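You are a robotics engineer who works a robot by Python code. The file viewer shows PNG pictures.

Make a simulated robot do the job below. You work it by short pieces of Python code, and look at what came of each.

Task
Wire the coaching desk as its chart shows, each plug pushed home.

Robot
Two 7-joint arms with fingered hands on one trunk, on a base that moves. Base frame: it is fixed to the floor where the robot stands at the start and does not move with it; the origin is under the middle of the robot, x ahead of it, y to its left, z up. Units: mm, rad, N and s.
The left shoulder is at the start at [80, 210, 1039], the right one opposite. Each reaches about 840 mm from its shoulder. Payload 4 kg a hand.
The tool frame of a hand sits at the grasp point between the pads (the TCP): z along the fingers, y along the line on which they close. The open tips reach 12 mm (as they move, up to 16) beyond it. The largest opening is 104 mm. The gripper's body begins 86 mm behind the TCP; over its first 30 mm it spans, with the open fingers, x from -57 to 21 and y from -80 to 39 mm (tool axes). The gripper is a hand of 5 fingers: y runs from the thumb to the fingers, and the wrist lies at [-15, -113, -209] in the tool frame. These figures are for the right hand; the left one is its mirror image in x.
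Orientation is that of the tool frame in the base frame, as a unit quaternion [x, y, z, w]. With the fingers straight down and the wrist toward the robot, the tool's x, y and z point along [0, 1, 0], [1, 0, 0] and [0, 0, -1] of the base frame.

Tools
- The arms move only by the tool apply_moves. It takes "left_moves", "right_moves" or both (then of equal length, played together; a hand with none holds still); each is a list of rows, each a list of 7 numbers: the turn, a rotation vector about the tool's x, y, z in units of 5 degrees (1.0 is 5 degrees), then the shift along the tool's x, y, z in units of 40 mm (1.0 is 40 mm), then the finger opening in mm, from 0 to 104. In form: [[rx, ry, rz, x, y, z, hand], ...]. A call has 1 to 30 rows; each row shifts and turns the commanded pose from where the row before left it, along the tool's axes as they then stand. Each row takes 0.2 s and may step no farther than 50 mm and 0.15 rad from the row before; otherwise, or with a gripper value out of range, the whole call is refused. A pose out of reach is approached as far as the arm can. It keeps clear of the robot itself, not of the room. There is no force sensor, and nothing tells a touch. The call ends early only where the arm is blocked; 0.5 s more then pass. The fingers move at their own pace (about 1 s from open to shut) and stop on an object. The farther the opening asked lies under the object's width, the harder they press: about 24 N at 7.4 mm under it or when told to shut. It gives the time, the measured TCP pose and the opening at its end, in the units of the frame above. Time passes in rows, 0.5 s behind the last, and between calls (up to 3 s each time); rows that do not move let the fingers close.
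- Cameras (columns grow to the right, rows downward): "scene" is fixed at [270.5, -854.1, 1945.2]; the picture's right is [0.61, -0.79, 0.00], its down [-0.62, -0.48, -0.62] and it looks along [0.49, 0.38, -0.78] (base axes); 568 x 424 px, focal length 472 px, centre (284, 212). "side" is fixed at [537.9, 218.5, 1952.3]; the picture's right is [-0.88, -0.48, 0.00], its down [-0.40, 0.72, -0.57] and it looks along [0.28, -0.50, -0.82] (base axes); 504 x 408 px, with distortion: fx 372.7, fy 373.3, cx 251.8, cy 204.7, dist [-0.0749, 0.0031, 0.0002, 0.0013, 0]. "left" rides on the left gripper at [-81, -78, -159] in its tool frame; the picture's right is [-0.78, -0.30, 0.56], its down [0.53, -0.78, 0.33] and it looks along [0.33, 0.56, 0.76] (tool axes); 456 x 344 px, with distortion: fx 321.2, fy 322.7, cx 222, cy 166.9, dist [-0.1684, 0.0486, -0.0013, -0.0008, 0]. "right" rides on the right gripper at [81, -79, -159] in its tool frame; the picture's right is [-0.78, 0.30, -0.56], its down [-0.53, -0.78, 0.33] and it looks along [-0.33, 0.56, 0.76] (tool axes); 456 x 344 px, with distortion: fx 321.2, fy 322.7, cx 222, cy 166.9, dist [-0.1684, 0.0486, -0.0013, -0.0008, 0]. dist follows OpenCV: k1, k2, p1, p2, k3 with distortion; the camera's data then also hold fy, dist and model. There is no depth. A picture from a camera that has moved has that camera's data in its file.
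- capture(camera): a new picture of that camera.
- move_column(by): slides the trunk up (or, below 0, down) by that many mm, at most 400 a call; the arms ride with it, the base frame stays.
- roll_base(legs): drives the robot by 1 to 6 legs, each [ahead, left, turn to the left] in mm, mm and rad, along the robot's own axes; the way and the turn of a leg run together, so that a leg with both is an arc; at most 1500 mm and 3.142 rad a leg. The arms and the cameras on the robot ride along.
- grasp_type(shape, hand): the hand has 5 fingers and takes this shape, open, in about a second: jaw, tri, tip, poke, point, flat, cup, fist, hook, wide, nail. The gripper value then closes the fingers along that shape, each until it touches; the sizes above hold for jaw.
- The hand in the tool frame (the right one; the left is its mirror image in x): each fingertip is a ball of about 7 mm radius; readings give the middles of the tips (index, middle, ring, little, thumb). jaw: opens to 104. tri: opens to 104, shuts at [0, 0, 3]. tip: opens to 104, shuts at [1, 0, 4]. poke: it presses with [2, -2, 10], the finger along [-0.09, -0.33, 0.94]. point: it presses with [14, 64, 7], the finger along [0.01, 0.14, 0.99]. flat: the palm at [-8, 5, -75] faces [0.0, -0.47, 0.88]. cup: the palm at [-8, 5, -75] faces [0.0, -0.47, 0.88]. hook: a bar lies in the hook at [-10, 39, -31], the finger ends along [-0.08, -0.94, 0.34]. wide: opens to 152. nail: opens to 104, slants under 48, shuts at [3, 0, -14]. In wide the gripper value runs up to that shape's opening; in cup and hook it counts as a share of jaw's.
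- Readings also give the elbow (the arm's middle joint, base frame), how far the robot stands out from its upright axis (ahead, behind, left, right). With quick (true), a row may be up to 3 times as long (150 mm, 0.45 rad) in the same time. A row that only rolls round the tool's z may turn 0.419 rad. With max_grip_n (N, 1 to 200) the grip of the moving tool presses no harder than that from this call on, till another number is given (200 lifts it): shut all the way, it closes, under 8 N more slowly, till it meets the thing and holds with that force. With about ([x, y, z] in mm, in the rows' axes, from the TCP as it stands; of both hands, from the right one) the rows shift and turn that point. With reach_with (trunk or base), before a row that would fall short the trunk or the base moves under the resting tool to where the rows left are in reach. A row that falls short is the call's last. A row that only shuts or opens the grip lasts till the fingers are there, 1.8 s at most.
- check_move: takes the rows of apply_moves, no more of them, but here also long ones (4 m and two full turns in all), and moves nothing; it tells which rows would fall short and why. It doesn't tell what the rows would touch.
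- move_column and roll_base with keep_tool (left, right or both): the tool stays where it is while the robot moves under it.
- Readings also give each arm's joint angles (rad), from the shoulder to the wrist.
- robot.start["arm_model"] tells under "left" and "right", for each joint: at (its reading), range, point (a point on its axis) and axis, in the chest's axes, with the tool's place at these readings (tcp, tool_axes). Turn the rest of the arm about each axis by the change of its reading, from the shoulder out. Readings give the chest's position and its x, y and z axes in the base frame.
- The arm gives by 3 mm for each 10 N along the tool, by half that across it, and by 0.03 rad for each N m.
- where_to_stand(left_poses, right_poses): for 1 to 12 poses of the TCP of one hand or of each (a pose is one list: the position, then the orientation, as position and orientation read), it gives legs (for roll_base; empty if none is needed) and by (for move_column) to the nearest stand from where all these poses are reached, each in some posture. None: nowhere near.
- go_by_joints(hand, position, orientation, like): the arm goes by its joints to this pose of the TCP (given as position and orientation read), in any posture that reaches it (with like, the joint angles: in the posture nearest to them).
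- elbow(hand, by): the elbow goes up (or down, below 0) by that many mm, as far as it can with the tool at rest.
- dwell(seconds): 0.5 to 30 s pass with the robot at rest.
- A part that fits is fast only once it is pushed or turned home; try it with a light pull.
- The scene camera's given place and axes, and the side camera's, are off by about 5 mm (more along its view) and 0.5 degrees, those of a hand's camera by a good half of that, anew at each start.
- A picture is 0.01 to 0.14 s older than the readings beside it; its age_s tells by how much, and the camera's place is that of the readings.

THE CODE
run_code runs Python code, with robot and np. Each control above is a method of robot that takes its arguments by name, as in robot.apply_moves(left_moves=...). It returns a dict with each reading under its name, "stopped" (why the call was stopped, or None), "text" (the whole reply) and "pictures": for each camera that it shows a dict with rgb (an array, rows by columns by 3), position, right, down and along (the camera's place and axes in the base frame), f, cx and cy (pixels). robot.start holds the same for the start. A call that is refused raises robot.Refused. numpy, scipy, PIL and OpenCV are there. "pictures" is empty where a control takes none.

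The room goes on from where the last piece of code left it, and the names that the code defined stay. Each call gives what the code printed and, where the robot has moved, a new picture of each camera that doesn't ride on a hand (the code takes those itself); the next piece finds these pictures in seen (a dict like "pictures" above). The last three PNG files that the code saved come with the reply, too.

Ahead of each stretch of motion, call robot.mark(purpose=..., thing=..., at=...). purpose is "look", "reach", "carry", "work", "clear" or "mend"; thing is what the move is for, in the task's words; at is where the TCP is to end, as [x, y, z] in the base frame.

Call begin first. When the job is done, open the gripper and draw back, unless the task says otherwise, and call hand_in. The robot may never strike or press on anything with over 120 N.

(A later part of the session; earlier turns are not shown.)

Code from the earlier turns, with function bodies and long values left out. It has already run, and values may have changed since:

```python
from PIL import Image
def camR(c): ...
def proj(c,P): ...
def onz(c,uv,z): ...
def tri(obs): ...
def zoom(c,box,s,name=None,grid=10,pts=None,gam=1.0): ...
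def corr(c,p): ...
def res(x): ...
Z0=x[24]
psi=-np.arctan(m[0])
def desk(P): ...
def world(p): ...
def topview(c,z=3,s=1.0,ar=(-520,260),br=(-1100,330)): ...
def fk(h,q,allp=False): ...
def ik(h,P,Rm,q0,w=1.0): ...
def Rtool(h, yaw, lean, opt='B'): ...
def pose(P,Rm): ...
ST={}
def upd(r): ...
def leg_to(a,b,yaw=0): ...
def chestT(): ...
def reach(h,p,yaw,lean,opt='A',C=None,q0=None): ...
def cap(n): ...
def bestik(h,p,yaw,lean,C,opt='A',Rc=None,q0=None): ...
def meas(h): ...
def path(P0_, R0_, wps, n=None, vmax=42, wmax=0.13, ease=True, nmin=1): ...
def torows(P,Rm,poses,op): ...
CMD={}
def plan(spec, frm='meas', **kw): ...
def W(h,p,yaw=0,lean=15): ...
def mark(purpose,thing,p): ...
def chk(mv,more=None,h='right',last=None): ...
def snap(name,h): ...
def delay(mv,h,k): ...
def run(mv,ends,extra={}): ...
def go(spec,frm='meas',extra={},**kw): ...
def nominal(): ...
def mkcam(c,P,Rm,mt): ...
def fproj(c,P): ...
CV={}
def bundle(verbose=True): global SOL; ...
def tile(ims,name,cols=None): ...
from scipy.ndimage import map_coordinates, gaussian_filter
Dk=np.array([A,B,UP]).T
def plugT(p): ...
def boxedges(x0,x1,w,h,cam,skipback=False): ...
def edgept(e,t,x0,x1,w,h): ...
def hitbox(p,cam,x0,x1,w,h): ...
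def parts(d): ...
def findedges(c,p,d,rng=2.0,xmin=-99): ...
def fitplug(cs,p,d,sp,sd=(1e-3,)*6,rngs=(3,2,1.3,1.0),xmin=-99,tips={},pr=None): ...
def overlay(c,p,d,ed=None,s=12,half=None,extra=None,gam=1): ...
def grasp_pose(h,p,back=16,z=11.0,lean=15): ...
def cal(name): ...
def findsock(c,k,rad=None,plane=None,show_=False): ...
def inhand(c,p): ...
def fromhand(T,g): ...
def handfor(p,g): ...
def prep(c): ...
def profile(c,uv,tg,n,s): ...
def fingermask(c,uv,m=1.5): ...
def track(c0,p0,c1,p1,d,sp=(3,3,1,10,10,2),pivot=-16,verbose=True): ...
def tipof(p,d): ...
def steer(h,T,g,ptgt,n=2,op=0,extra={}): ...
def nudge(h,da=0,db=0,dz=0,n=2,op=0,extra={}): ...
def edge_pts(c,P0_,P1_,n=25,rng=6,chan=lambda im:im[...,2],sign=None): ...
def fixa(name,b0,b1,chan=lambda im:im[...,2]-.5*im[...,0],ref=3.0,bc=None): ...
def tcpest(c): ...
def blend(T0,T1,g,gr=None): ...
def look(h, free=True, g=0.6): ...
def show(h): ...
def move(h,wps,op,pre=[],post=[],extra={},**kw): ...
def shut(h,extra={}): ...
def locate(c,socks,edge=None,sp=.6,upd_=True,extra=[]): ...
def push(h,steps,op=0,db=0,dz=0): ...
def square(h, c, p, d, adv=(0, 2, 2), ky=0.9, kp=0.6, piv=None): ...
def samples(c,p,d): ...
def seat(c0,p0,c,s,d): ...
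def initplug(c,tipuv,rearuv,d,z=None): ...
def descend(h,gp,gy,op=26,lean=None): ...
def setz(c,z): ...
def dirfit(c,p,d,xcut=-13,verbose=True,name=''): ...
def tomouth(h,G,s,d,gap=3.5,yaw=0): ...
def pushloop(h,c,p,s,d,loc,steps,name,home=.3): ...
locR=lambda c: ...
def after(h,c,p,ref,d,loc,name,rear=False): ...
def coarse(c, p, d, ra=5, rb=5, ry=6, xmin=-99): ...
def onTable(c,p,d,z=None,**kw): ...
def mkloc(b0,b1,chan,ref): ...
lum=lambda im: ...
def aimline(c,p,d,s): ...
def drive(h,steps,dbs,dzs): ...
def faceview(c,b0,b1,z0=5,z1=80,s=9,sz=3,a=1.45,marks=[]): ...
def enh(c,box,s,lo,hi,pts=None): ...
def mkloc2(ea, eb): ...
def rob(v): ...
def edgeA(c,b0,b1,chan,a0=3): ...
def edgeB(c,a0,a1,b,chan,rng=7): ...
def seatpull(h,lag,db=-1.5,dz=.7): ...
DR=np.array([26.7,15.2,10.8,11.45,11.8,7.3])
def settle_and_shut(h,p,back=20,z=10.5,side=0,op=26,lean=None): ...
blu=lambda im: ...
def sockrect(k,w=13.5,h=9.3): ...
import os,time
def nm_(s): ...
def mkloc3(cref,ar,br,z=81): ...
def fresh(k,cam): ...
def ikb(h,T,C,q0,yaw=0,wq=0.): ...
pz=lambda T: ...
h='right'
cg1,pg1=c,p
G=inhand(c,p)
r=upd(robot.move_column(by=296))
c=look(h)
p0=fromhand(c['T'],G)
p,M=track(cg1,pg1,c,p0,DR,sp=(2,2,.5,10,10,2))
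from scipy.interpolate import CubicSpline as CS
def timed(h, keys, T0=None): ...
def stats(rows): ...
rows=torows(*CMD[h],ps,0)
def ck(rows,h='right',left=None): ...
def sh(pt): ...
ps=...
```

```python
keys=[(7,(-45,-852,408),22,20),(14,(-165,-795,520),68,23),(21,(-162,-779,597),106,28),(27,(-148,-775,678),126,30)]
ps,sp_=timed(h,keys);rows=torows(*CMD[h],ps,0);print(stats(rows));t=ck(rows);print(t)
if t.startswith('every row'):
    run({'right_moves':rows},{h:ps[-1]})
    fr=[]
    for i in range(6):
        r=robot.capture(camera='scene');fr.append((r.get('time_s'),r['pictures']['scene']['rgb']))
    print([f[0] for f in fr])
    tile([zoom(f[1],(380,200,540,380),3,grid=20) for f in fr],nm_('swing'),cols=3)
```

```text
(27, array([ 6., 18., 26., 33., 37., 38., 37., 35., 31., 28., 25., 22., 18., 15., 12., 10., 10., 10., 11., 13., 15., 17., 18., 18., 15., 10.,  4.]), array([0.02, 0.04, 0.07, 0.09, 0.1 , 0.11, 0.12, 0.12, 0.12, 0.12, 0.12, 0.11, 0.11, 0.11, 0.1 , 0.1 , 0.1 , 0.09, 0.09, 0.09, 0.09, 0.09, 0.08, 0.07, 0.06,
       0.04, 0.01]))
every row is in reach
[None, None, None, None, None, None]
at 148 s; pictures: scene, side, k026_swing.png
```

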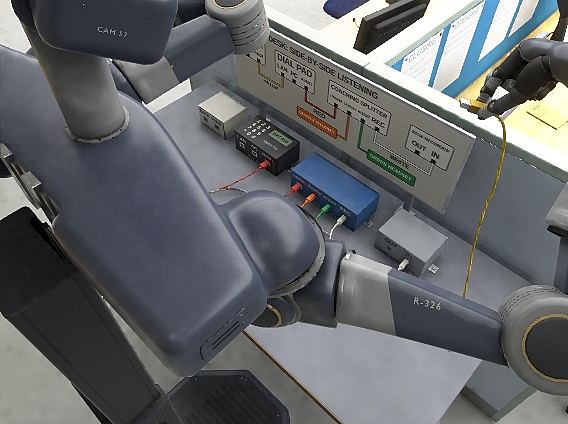

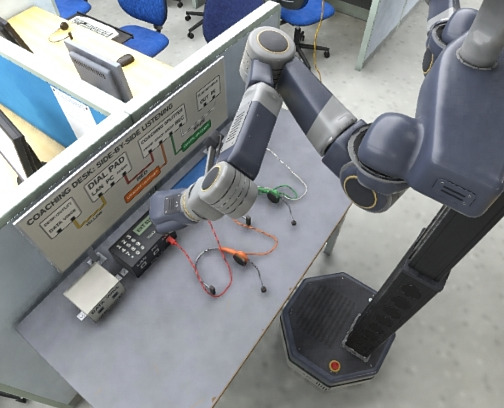

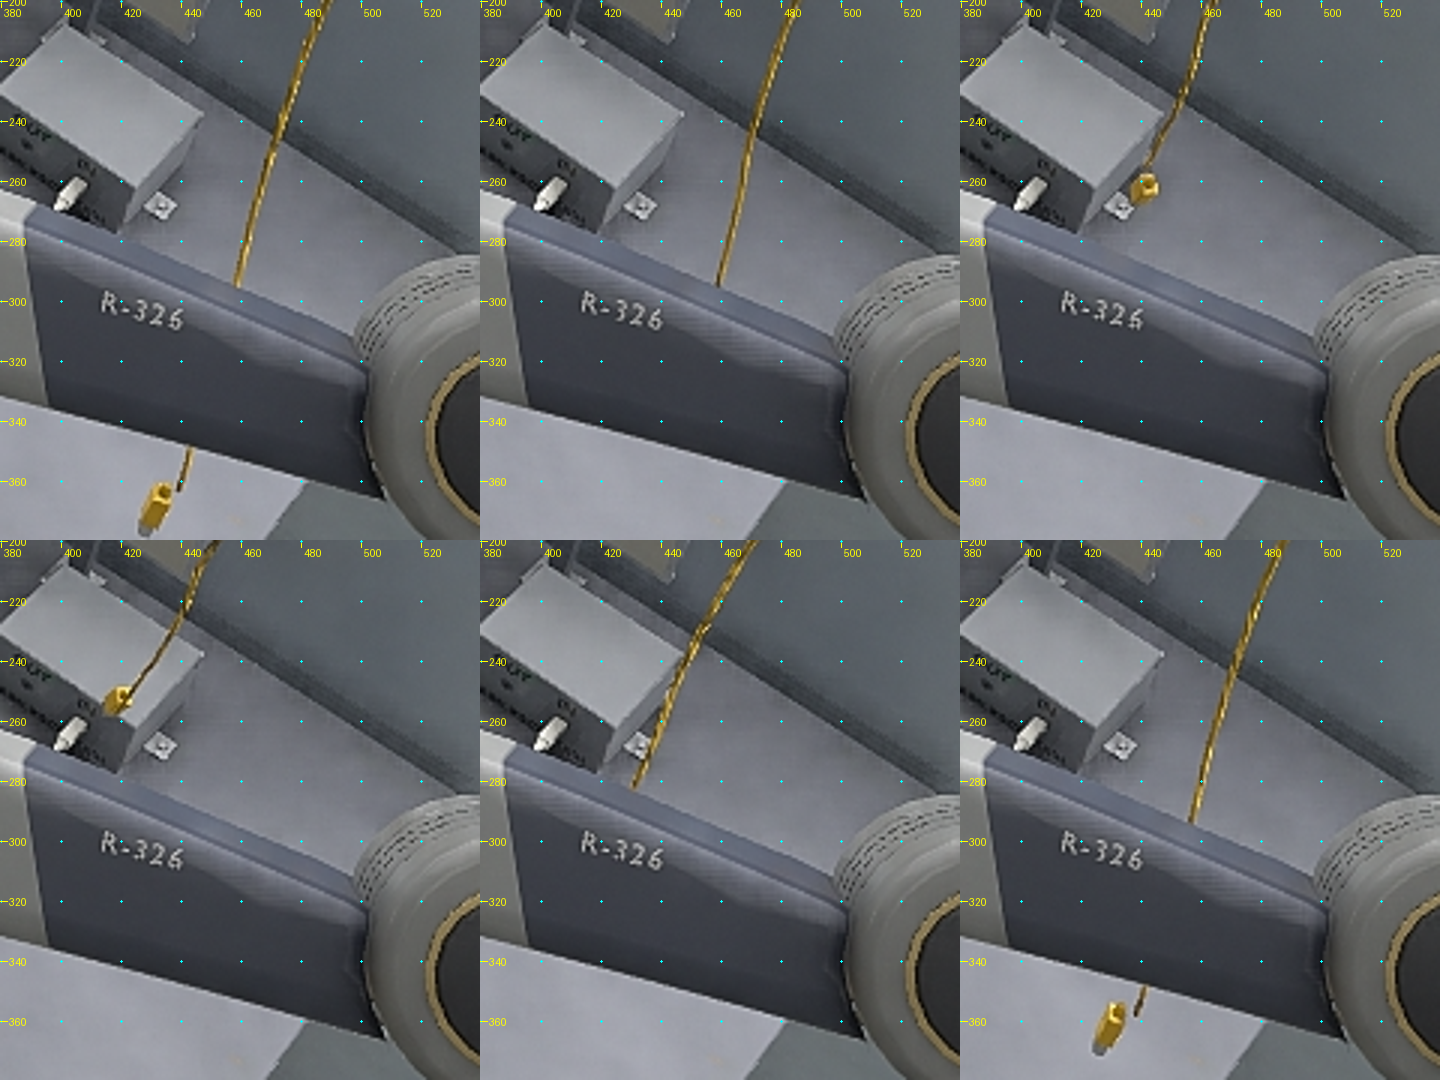

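```python
r=robot.capture(camera='side');print(r.keys(),r['text'][:300],{k:v for k,v in r['pictures']['side'].items() if k!='rgb'})
fr=[]
for i in range(8):
    r=robot.capture(camera='side');fr.append(r['pictures']['side']['rgb'])
tile([zoom(f,(260,0,380,170),3,grid=20) for f in fr],nm_('swingD'),cols=4)
```

```text
dict_keys(['stopped', 'text', 'taken', 'pictures']) taken {'position': array([ 537.9,  218.5, 1952.3]), 'right': array([-0.88, -0.48,  0.  ]), 'down': array([-0.4 ,  0.72, -0.57]), 'along': array([ 0.28, -0.5 , -0.82]), 'f': 372.7, 'cx': 251.8, 'cy': 204.7, 'fy': 373.3, 'dist': array([-0.07,  0.  ,  0.  ,  0.  ,  0.  ]), 'model': 'radial', 'age_s': 0.036}
at 154 s; pictures: k027_swingD.png
```

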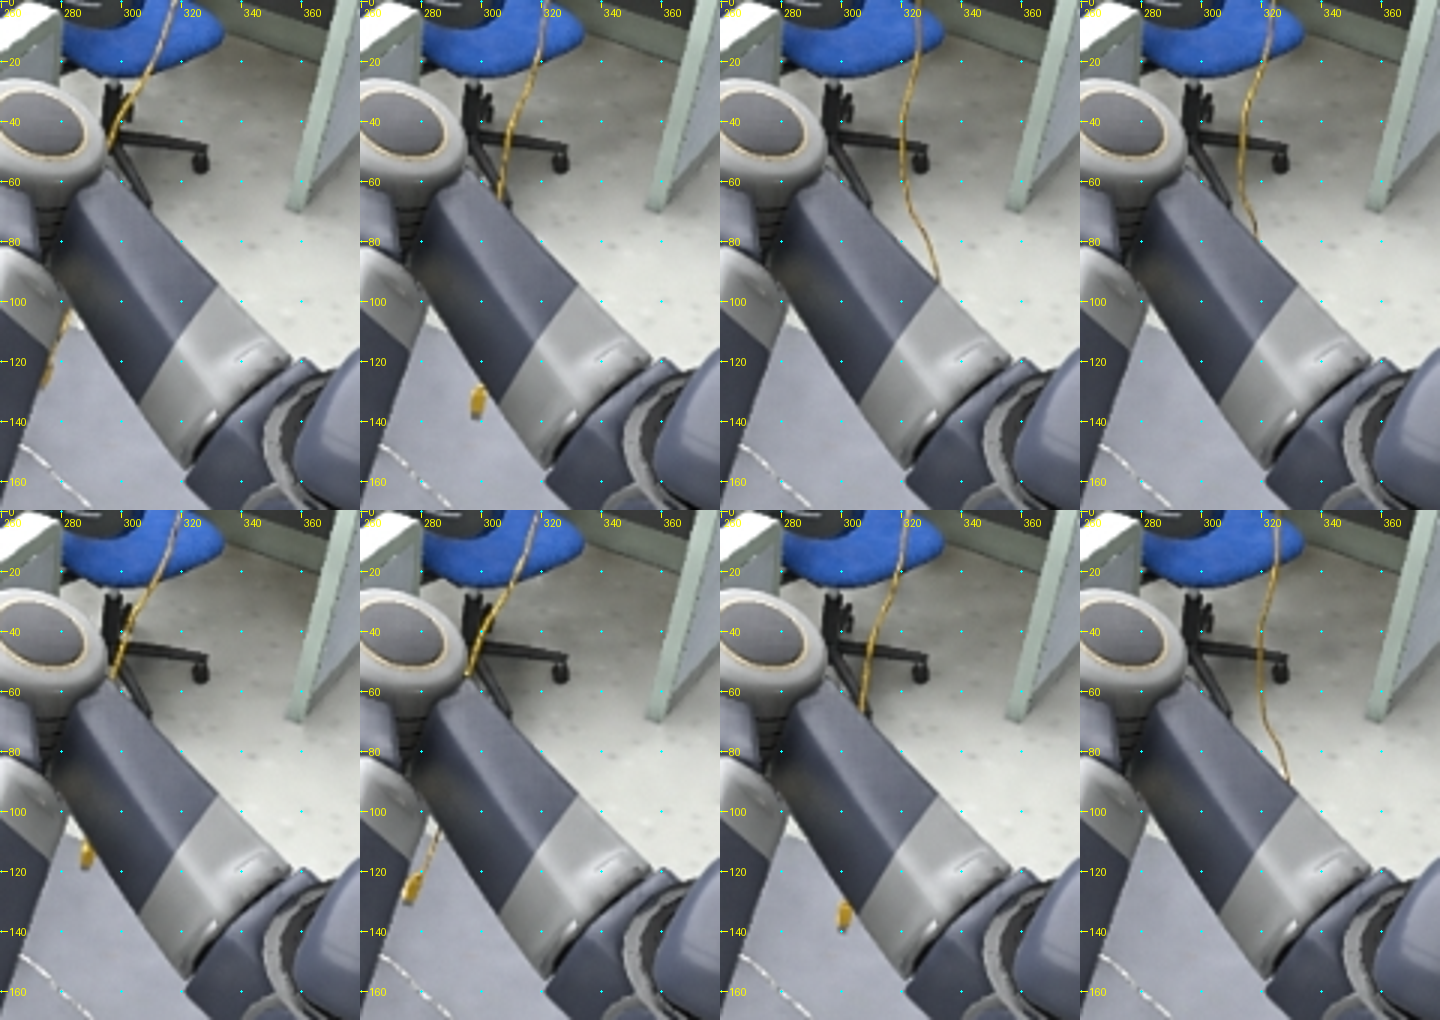

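```python
from scipy.ndimage import label,binary_opening,center_of_mass,distance_transform_edt
def yel(img,box):
    x0,y0,x1,y1=box;im=img[y0:y1,x0:x1].astype(float)
    y=np.clip((im[...,0]+im[...,1])/2-im[...,2],0,None);g=gaussian_filter(y,1.6)
    i,j=np.unravel_index(np.argmax(g),g.shape)
    w=y[max(i-6,0):i+7,max(j-6,0):j+7];w=w*(w>.5*w.max());ci,cj=center_of_mass(w)
    return (round(max(j-6,0)+cj+x0,1),round(max(i-6,0)+ci+y0,1),round(g.max()))
def rec(n,bS,bD):
    out=[]
    for i in range(n):
        a=robot.capture(camera='scene')['pictures']['scene'];b=robot.capture(camera='side')['pictures']['side']
        out.append((yel(a['rgb'],bS),yel(b['rgb'],bD),a['rgb'],b['rgb']))
    return out
o=rec(12,(390,235,500,400),(255,90,350,170))
for x in o: print(tuple(map(float,x[0])),tuple(map(float,x[1])))
tile([zoom(x[2],(400,230,490,380),2,grid=20) for x in o],nm_('sw'),cols=6)
```

```text
(473.2, 237.9, 48.0) (345.8, 101.4, 6.0)
(435.9, 281.9, 84.0) (287.9, 130.7, 81.0)
(446.0, 257.3, 49.0) (344.6, 95.8, 6.0)
(469.1, 237.8, 54.0) (286.8, 122.4, 78.0)
(437.0, 237.7, 39.0) (339.5, 92.8, 6.0)
(472.0, 244.8, 45.0) (345.1, 93.8, 6.0)
(426.0, 278.4, 73.0) (292.9, 130.4, 84.0)
(455.9, 245.1, 42.0) (346.1, 95.9, 6.0)
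(462.0, 248.5, 46.0) (289.5, 124.0, 84.0)
(439.3, 238.0, 39.0) (342.3, 93.7, 6.0)
(465.3, 261.8, 46.0) (346.1, 93.5, 6.0)
(437.9, 260.1, 43.0) (292.6, 129.8, 82.0)
at 164 s; pictures: k028_sw.png
```

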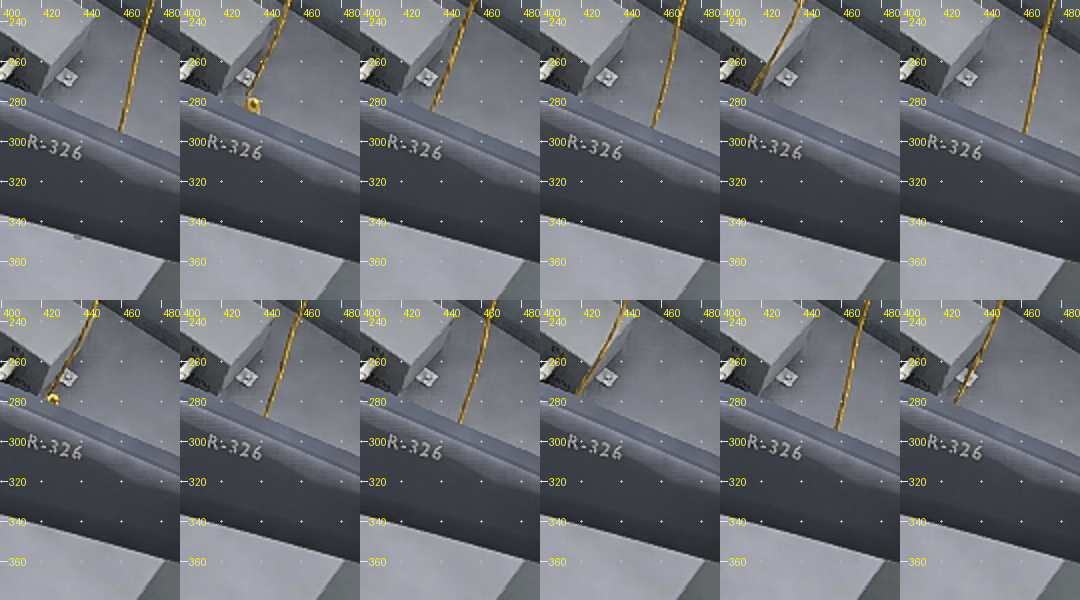

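```python
for a,b in [((428,280),(286.5,124)),((436,283),(288,121)),((426,281),(288,129)),((433,310),(305,125))]:
    P,e=tri([(CV['S'],a),(CV['D'],b)]);print(desk(P),e)
for z in (80,100,120,140): print(z,desk(onz(CV['S'],(433,310),Z0+z)),desk(onz(CV['D'],(305,125),Z0+z)))
c=look(h,False);p0=fromhand(c['T'],G);print('expected',p0)
Image.fromarray(c['rgb']).resize((912,688),Image.BICUBIC).save(nm_('full'))
```

```text
[ -65.97 -786.68  120.49] [3.2, 3.2]
[ -60.86 -804.69  120.5 ] [4.1, 4.1]
[ -71.7  -782.53  108.48] [10.0, 10.0]
[-118.71 -836.68  107.96] [4.8, 4.8]
80 [ -96.17 -834.19   80.  ] [-111.47 -861.42   80.  ]
100 [-108.29 -836.23  100.  ] [-120.38 -841.56  100.  ]
120 [-120.4  -838.26  120.  ] [-129.28 -821.71  120.  ]
140 [-132.52 -840.3   140.  ] [-138.19 -801.85  140.  ]
R57 read [-148.36 -775.23  680.95] minus aim [-0.36 -0.23  2.95] [ 0.18  0.04 -0.09] open 8.3
expected [-162.62 -760.22  679.14  129.29   10.04   -0.62]
at 168 s; pictures: k029_full.png
```

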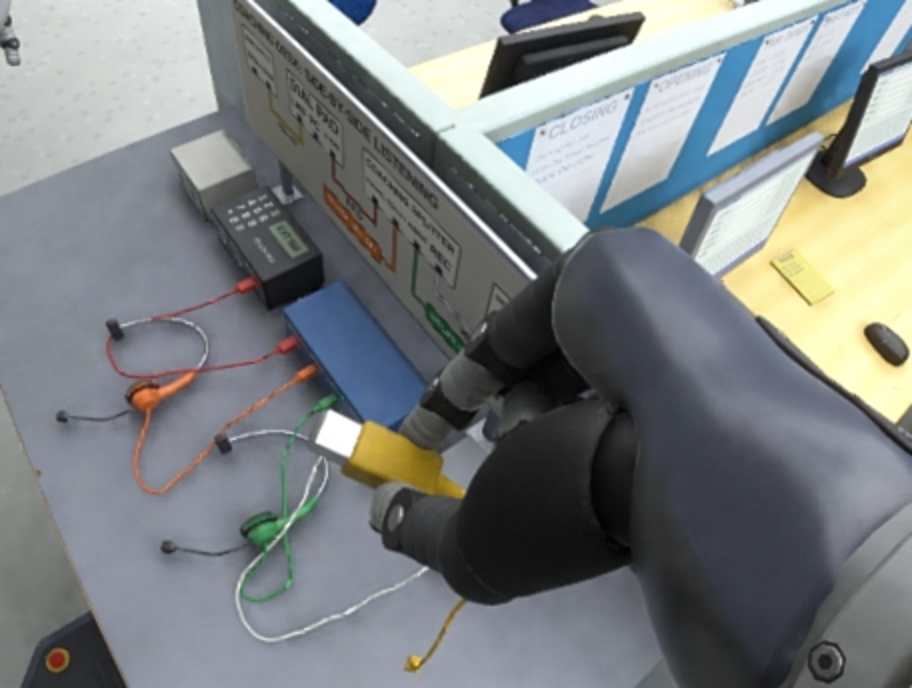

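```python
q,_,sdv,ed=fitplug([c],p0,DR,[2,2,2,10,10,15],rngs=(3,2,1.3,1));print(q,sdv[:6],inhand(c,q)[0],c['tips'][[0,4]])
tile([overlay(c,q,DR,ed[0],s=8),zoom(c,(145,185,235,265),8,gam=.7)],nm_('held'))
```

```text
[-161.9  -760.23  681.91  124.35   13.97    3.55] [0.12 0.15 0.44 0.35 0.84 0.39] [17.85 -2.16  9.27] [[  0.7  10.4   3.8]
 [  0.9 -14.4   2.6]]
at 168 s; pictures: k030_held.png
```

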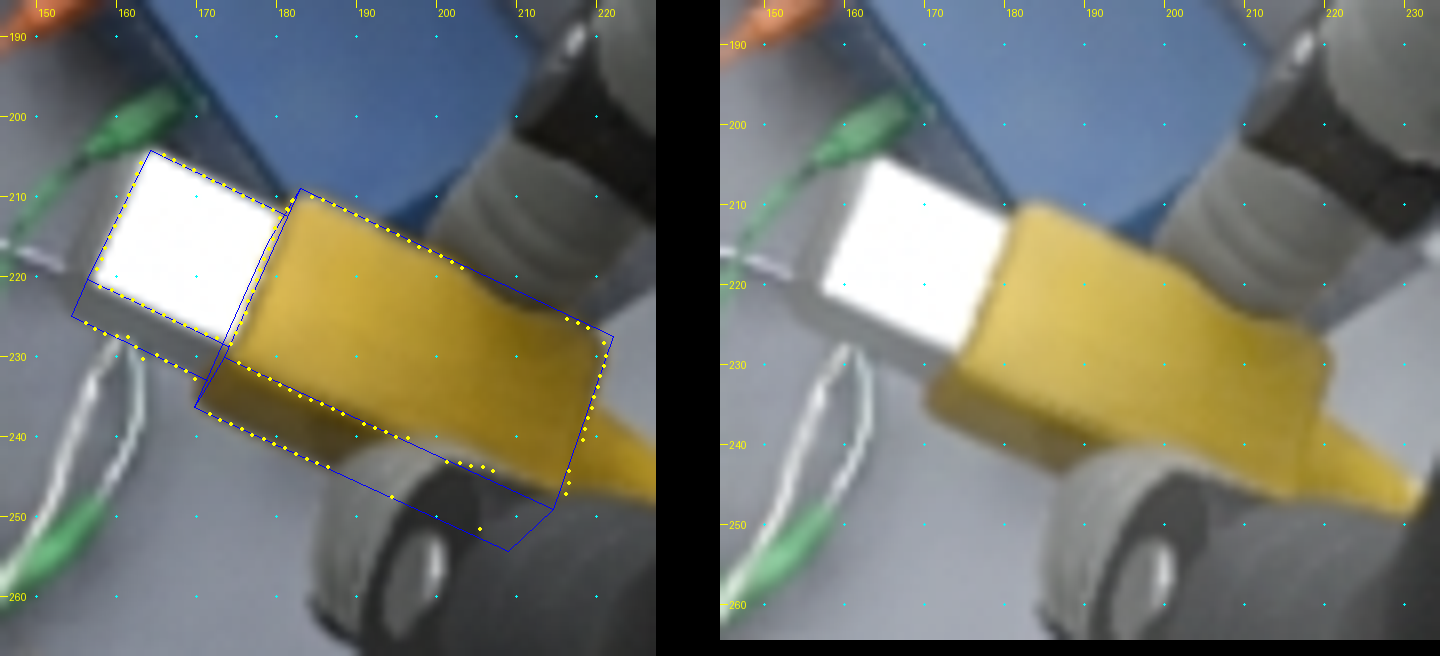

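```python
print(desk(np.r_[ST['robot x, y, heading'][:2],Z0]),desk(chestT()[0]))
leg=leg_to(-668,135,0);print(leg)
mark('carry','yellow lead to the outlet and dial pad',(-221,-135,680))
r=upd(robot.roll_base(legs=[leg]));print(r['stopped'],r['time_s'],desk(np.r_[ST['robot x, y, heading'][:2],Z0]),np.degrees(ST['robot x, y, heading'][2]-psi),desk(chestT()[0]))
for h_ in ('left','right'): CMD[h_]=meas(h_);print(desk(CMD[h_][0]))
fr=[robot.capture(camera='right')['pictures']['right']['rgb'] for i in range(6)]
tile([Image.fromarray(f) for f in fr],nm_('swingR'),cols=3)
```

```text
[-595.18 -504.7     0.  ] [-591.95 -509.27  609.65]
[-71.72676726756572, 639.8275265781679, -0.003414319395728768]
None 173.2 [-663.13  139.54    0.  ] -0.4919232628720717 [-661.8   140.19  612.35]
[-268.41  543.63  467.65]
[-221.28 -133.13  681.25]
at 175 s; pictures: scene, side, k031_swingR.png
```

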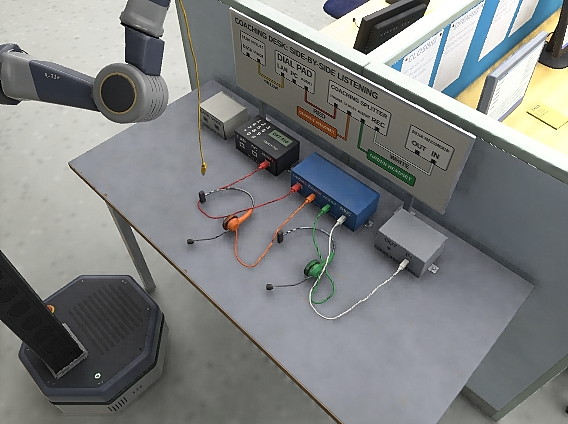

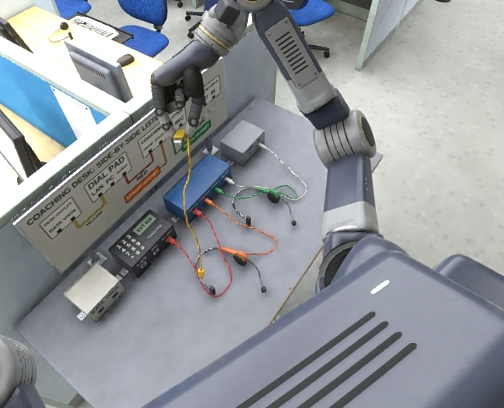

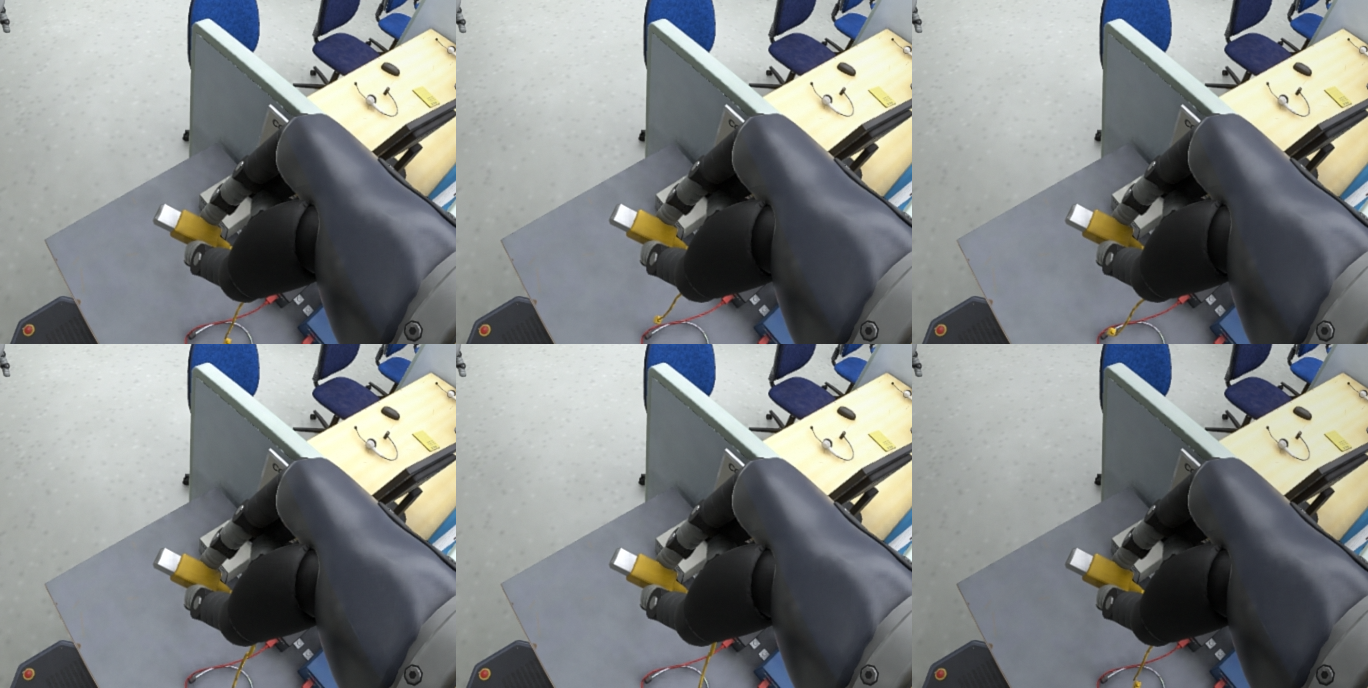

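```python
o=rec(10,(170,135,250,205),(175,235,245,292))
for x in o: print(tuple(map(float,x[0])),tuple(map(float,x[1])))
ims=[]
for x in o[:8]:
    u,v=int(x[0][0]),int(x[0][1]);ims.append(zoom(x[2],(u-9,v-14,u+9,v+12),10,grid=0))
for x in o[:8]:
    u,v=int(x[1][0]),int(x[1][1]);ims.append(zoom(x[3],(u-9,v-14,u+9,v+12),10,grid=0))
tile(ims,nm_('roll'),cols=8)
mS=np.mean([x[0][:2] for x in o],0);mD=np.mean([x[1][:2] for x in o],0);P,e=tri([(CV['S'],mS),(CV['D'],mD)]);print(desk(P),e)
print(np.array([desk(onz(CV['S'],x[0][:2],P[2]))[:2] for x in o]).round().T);print(np.array([desk(onz(CV['D'],x[1][:2],P[2]))[:2] for x in o]).round().T)
```

```text
(205.0, 173.1, 68.0) (220.1, 256.0, 106.0)
(228.9, 186.0, 101.0) (213.0, 252.4, 103.0)
(208.9, 169.9, 79.0) (208.3, 268.2, 99.0)
(217.5, 183.0, 82.0) (223.1, 246.3, 107.0)
(222.4, 178.4, 86.0) (204.1, 267.6, 106.0)
(208.3, 175.6, 77.0) (221.9, 250.8, 105.0)
(227.2, 184.3, 77.0) (210.7, 256.4, 85.0)
(208.2, 170.6, 80.0) (211.0, 265.1, 110.0)
(221.5, 184.1, 83.0) (220.7, 248.3, 98.0)
(218.7, 176.5, 72.0) (205.4, 267.0, 110.0)
[-197.16 -183.25  125.58] [0.6, 0.6]
[[-207. -192. -191. -207. -186. -206. -191. -194. -202. -188.]
 [-145. -229. -143. -199. -195. -159. -221. -144. -210. -183.]]
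[[-209. -185. -205. -197. -194. -203. -188. -206. -195. -196.]
 [-198. -196. -148. -229. -142. -215. -181. -160. -219. -146.]]
at 185 s; pictures: k032_roll.png
```

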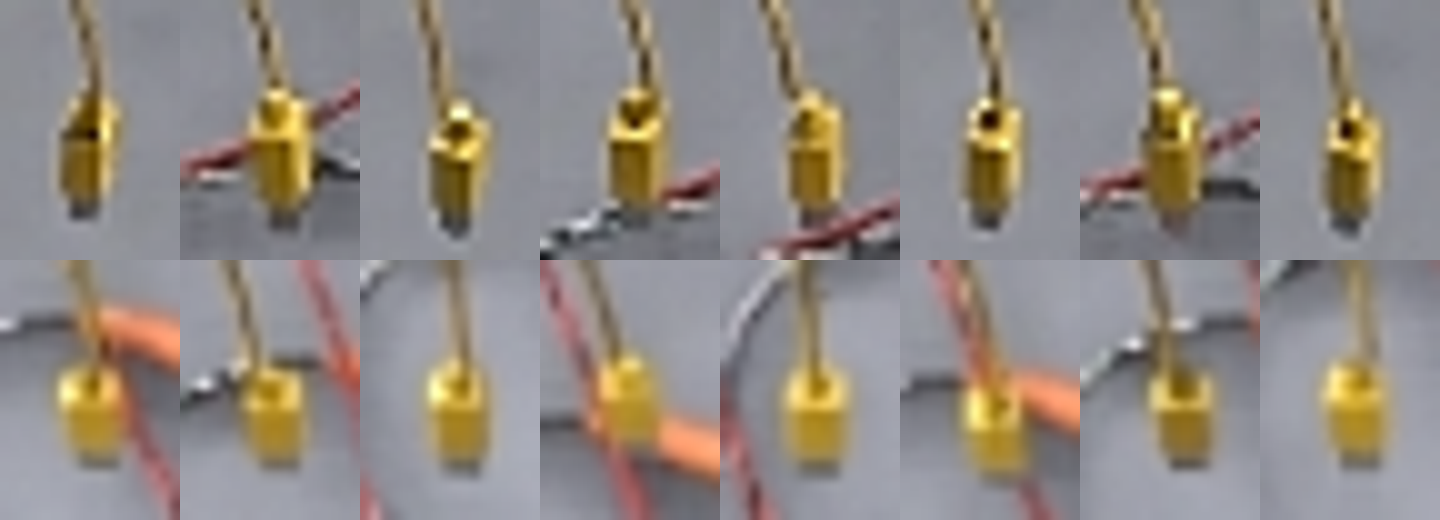

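```python
h='right';T0=CMD[h];P0d=desk(T0[0])
f_=Dk.T@T0[1][:,0];hd0=np.degrees(np.arctan2(f_[1],f_[0]));ln0=np.degrees(np.arcsin(f_[2]));print(P0d,hd0,ln0)
rc=lambda u:(lambda u:u-np.sin(2*np.pi*u)/(2*np.pi))(np.clip(u,0,1))
def landing(E=(-96,-12,606),hdE=148,F=(-292,62,458),hdF=146,lnE=27):
    out=[]
    for i in range(1,31):
        sA=rc(i/14);uB=np.clip((i-11)/19,0,1);sB=3*uB**2-2*uB**3
        xy=P0d[:2]+sA*(np.array(E[:2])-P0d[:2])+sB*(np.array(F[:2])-E[:2])
        z=P0d[2]+sA**2*(E[2]-P0d[2])+(.55*sB+.45*sB**2)*(F[2]-E[2])
        out.append(((*xy,z),hd0+sA*(hdE-hd0)+sB*(hdF-hdE),ln0+sA*(lnE-ln0)+sB*(22-lnE)))
    return out
L=landing();psL=[W(h,*x) for x in L];rows=torows(*T0,psL,0);print(stats(rows));print(ck(rows))
for x in L[9::2]: print(np.round(x[0]),round(x[1]))
keysU=[(7,(-285,120,392),108,20),(13,(-190,128,362),52,20),(21,(-80,62,368),0,20)]
psU,_=timed(h,keysU,T0=psL[-1]);print(stats(torows(*psL[-1],psU,0)))
print(ck(torows(*T0,psL[2::3]+psU[1::2],0)))
```

```text
[-221.28 -133.13  681.25] 124.9634847298545 30.203422439032966
(30, array([ 0.,  3.,  7., 12., 18., 23., 26., 27., 26., 22., 16.,  9.,  6.,  8., 11., 13., 15., 17., 18., 20., 20., 20., 20., 20., 18., 16., 14., 11.,  7.,  2.]), array([0.  , 0.01, 0.02, 0.03, 0.04, 0.05, 0.06, 0.06, 0.05, 0.04, 0.03, 0.02, 0.01, 0.  , 0.  , 0.01, 0.01, 0.01, 0.01, 0.01, 0.01, 0.01, 0.01, 0.01, 0.01,
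       0.01, 0.  , 0.  , 0.  , 0.  ]))
every row is in reach
[-112.  -28.  624.] 145
[-100.  -14.  608.] 148
[-109.   -7.  600.] 148
[-130.    1.  590.] 148
[-156.   11.  575.] 147
[-186.   22.  554.] 147
[-217.   34.  530.] 147
[-246.   45.  505.] 146
[-270.   54.  482.] 146
[-286.   60.  465.] 146
[-292.   62.  458.] 146
(21, array([ 3.,  9., 13., 15., 17., 17., 16., 15., 16., 17., 18., 19., 21., 22., 22., 22., 20., 18., 14.,  9.,  3.]), array([0.02, 0.05, 0.08, 0.1 , 0.12, 0.14, 0.15, 0.15, 0.16, 0.16, 0.17, 0.17, 0.17, 0.17, 0.16, 0.15, 0.14, 0.12, 0.09, 0.06, 0.02]))
every row is in reach
at 189 s; pictures: scene, side
```

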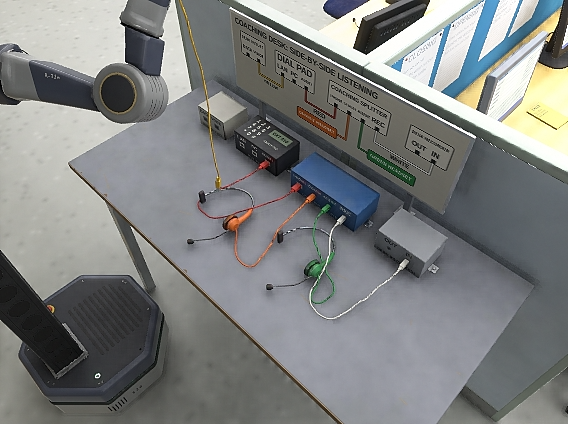

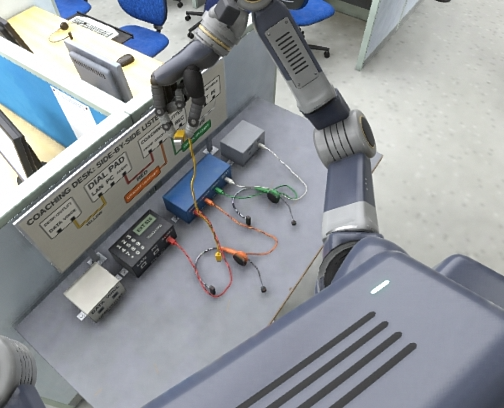

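```python
L=landing(E=(-94,-16,595),F=(-292,58,455));psL=[W(h,*x) for x in L];rows=torows(*T0,psL,0);t=ck(rows);print(t)
if t.startswith('every row'):
    mark('carry','free yellow plug, laid down before LAN',L[-1][0])
    run({'right_moves':rows},{h:psL[-1]})
    cS=fresh('S','scene');cD=fresh('D','side')
    tile([zoom(cS,(130,60,300,220),4,grid=20),zoom(cD,(110,200,280,360),4,grid=20)],nm_('landed'))
    c=look(h,False);Image.fromarray(c['rgb']).resize((912,688),Image.BICUBIC).save(nm_('full'))
```

```text
every row is in reach
R58 read [-292.55   60.03  454.98] minus aim [-0.55  2.03 -0.02] [-0.16 -0.05 -0.13] open 8.0
at 199 s; pictures: scene, side, k033_landed.png, k034_full.png
```

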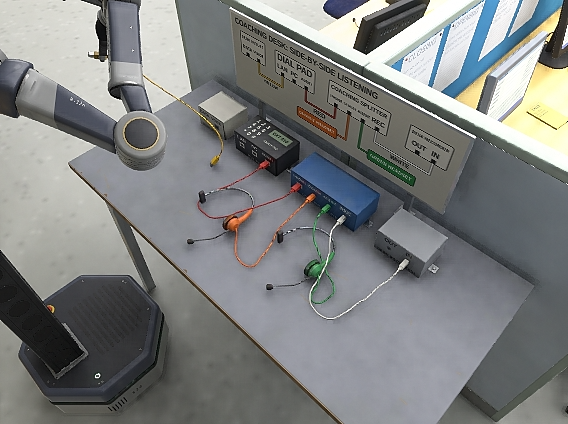

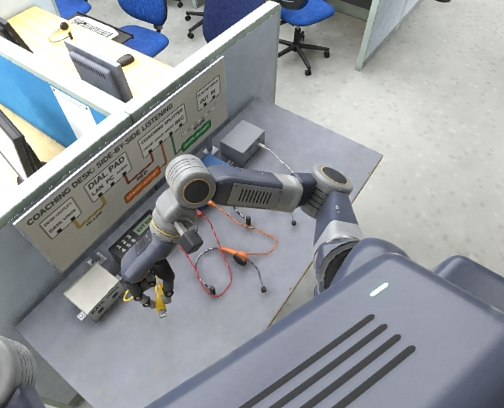

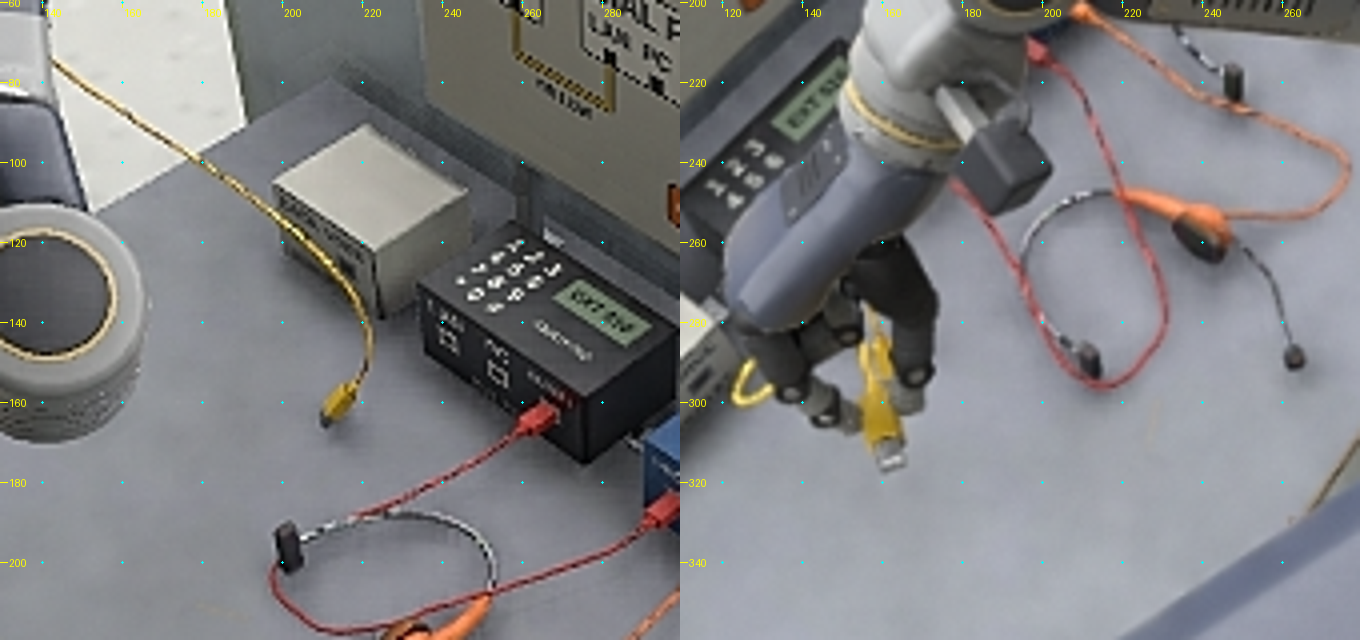

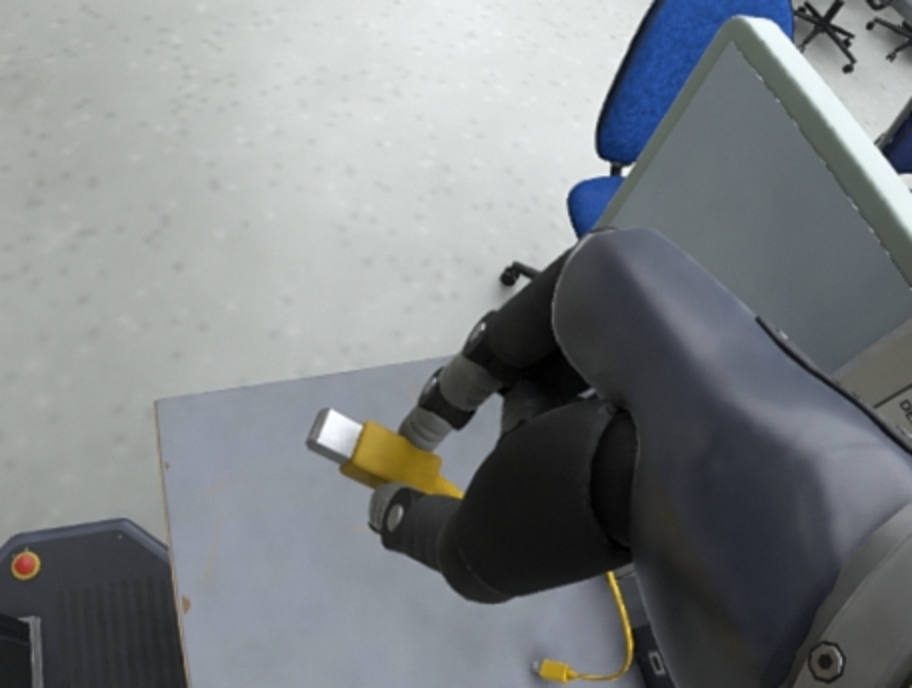

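```python
cL0=c;cS0=cS;cD0=cD
tile([zoom(c,(255,275,335,344),9,grid=10),zoom(cS,(195,135,235,175),15,grid=5)],nm_('land_zoom'))
for a,b in [((210.8,165.3),(266.5,332.3)),((216.8,156.5),(285,337))]:
    P,e=tri([(cS,a),(c,b)]);print(desk(P),e)
try:
    import numba;print('numba')
except Exception as e: print(e)
import shutil;print(os.cpu_count())
```

```text
[-104.88  -28.72   -0.52] [0.7, 0.7]
[-88.08 -45.57  38.93] [0.9, 0.9]
No module named 'numba'
2
at 199 s; pictures: k035_land_zoom.png
```

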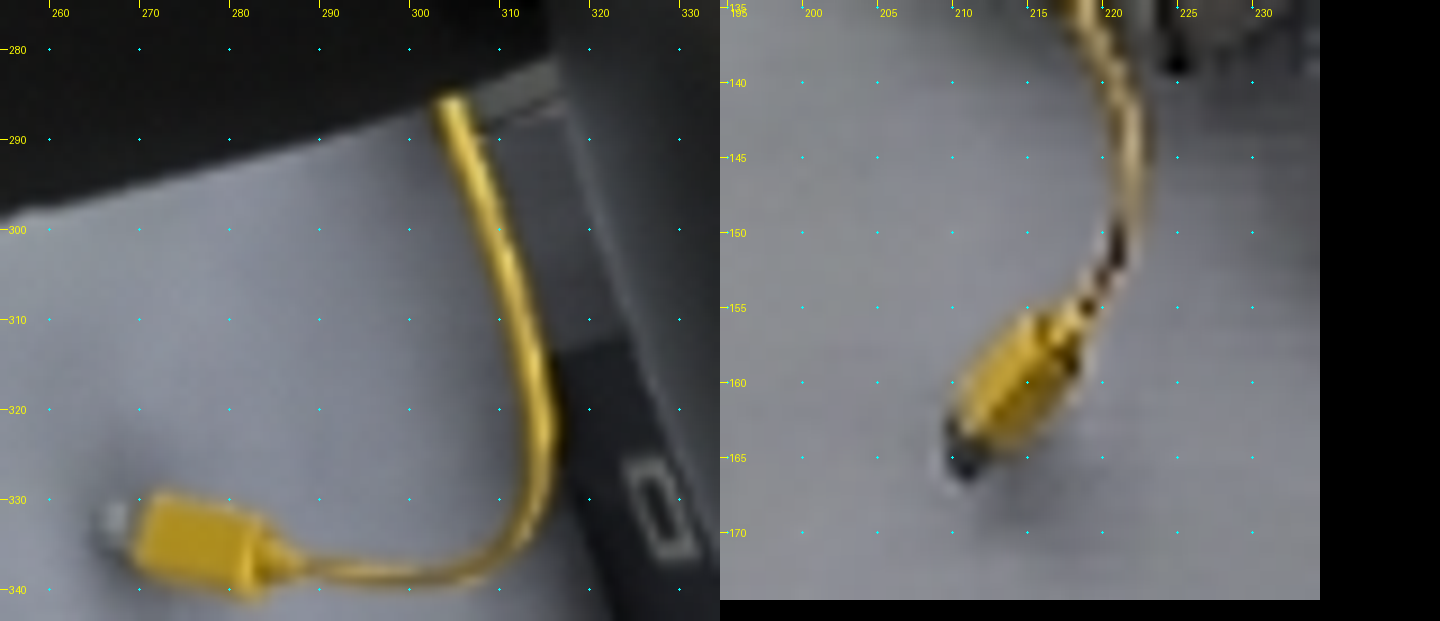

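```python
def trace(c,pts,half=3,step=3):
    im=c['rgb'].astype(float);y=np.clip((im[...,0]+im[...,1])/2-im[...,2],0,None);pts=np.array(pts,float)
    d=np.r_[0,np.cumsum(np.linalg.norm(np.diff(pts,axis=0),axis=1))];f=CS(d,pts);out=[]
    for t in np.arange(0,d[-1],step):
        p_,tg=f(t),f(t,1);tg/=np.linalg.norm(tg);n=np.array([-tg[1],tg[0]]);ss=np.arange(-half,half+.01,.25)
        v=np.mean([map_coordinates(y,[(p_+k*tg)[1]+ss*n[1],(p_+k*tg)[0]+ss*n[0]],order=1) for k in(-1,0,1)],0);v=np.clip(v-.3*v.max(),0,None)
        if v.max()>6: out.append(p_+n*(v@ss)/v.sum())
    return np.array(out)
uS=trace(cS0,[(144,75.5),(160,87),(180,100),(200,114),(213,127),(220,138),(222,146),(220,153)])
uR=trace(cL0,[(304.5,287),(309,300),(313.5,313),(315,323),(313,333),(306,338),(297,338.5),(289,337.5)])
C3=[]
for u in uR:
    best=min((sum(tri([(cS0,v),(cL0,u)])[1]),i) for i,v in enumerate(uS));P,e=tri([(cS0,uS[best[1]]),(cL0,u)]);C3.append(np.r_[desk(P),best[0],best[1]])
print(np.round(C3))
q,_,sdv,ed=fitplug([cL0],fromhand(cL0['T'],G),DR,[2,2,2,10,10,15],rngs=(3,2,1.3,1));print(q,inhand(cL0,q)[0]);pL0=q
tile([zoom(cS0,(90,20,250,180),5,grid=20,pts=uS),zoom(cD0,(110,260,170,320),10,grid=10)],nm_('trace'))
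```

```text
[[ -34.   28.   79.    0.   29.]
 [ -87.   19.  173.    0.   22.]
 [ -48.   17.  104.    0.   28.]
 [ -85.   11.  171.    0.   23.]
 [ -68.    6.  140.    0.   26.]
 [ -84.    1.  168.    0.   24.]
 [ -87.   -3.  173.    0.   24.]
 [ -90.   -7.  177.    1.   24.]
 [ -93.  -11.  181.    1.   24.]
 [ -95.  -16.  185.    1.   24.]
 [ -92.  -20.  178.    0.   25.]
 [-101.  -23.  193.    0.   24.]
 [ -92.  -29.  175.    0.   26.]
 [-118.  -29.  220.    0.   22.]
 [-132.  -31.  242.    0.   20.]
 [-146.  -32.  263.    0.   18.]
 [-154.  -33.  274.    0.   17.]
 [-167.  -32.  292.    0.   15.]
 [-179.  -31.  309.    0.   13.]
 [-190.  -30.  325.    0.   11.]
 [-201.  -27.  340.    0.    9.]
 [ -73.  -55.   65.    0.   37.]
 [-221.  -22.  369.    1.    5.]
 [-226.  -21.  376.    0.    4.]
 [-231.  -19.  382.    1.    3.]]
[-309.81   70.18  450.42  145.71    5.64    6.59] [16.84 -1.27 11.67]
at 199 s; pictures: k036_trace.png
```

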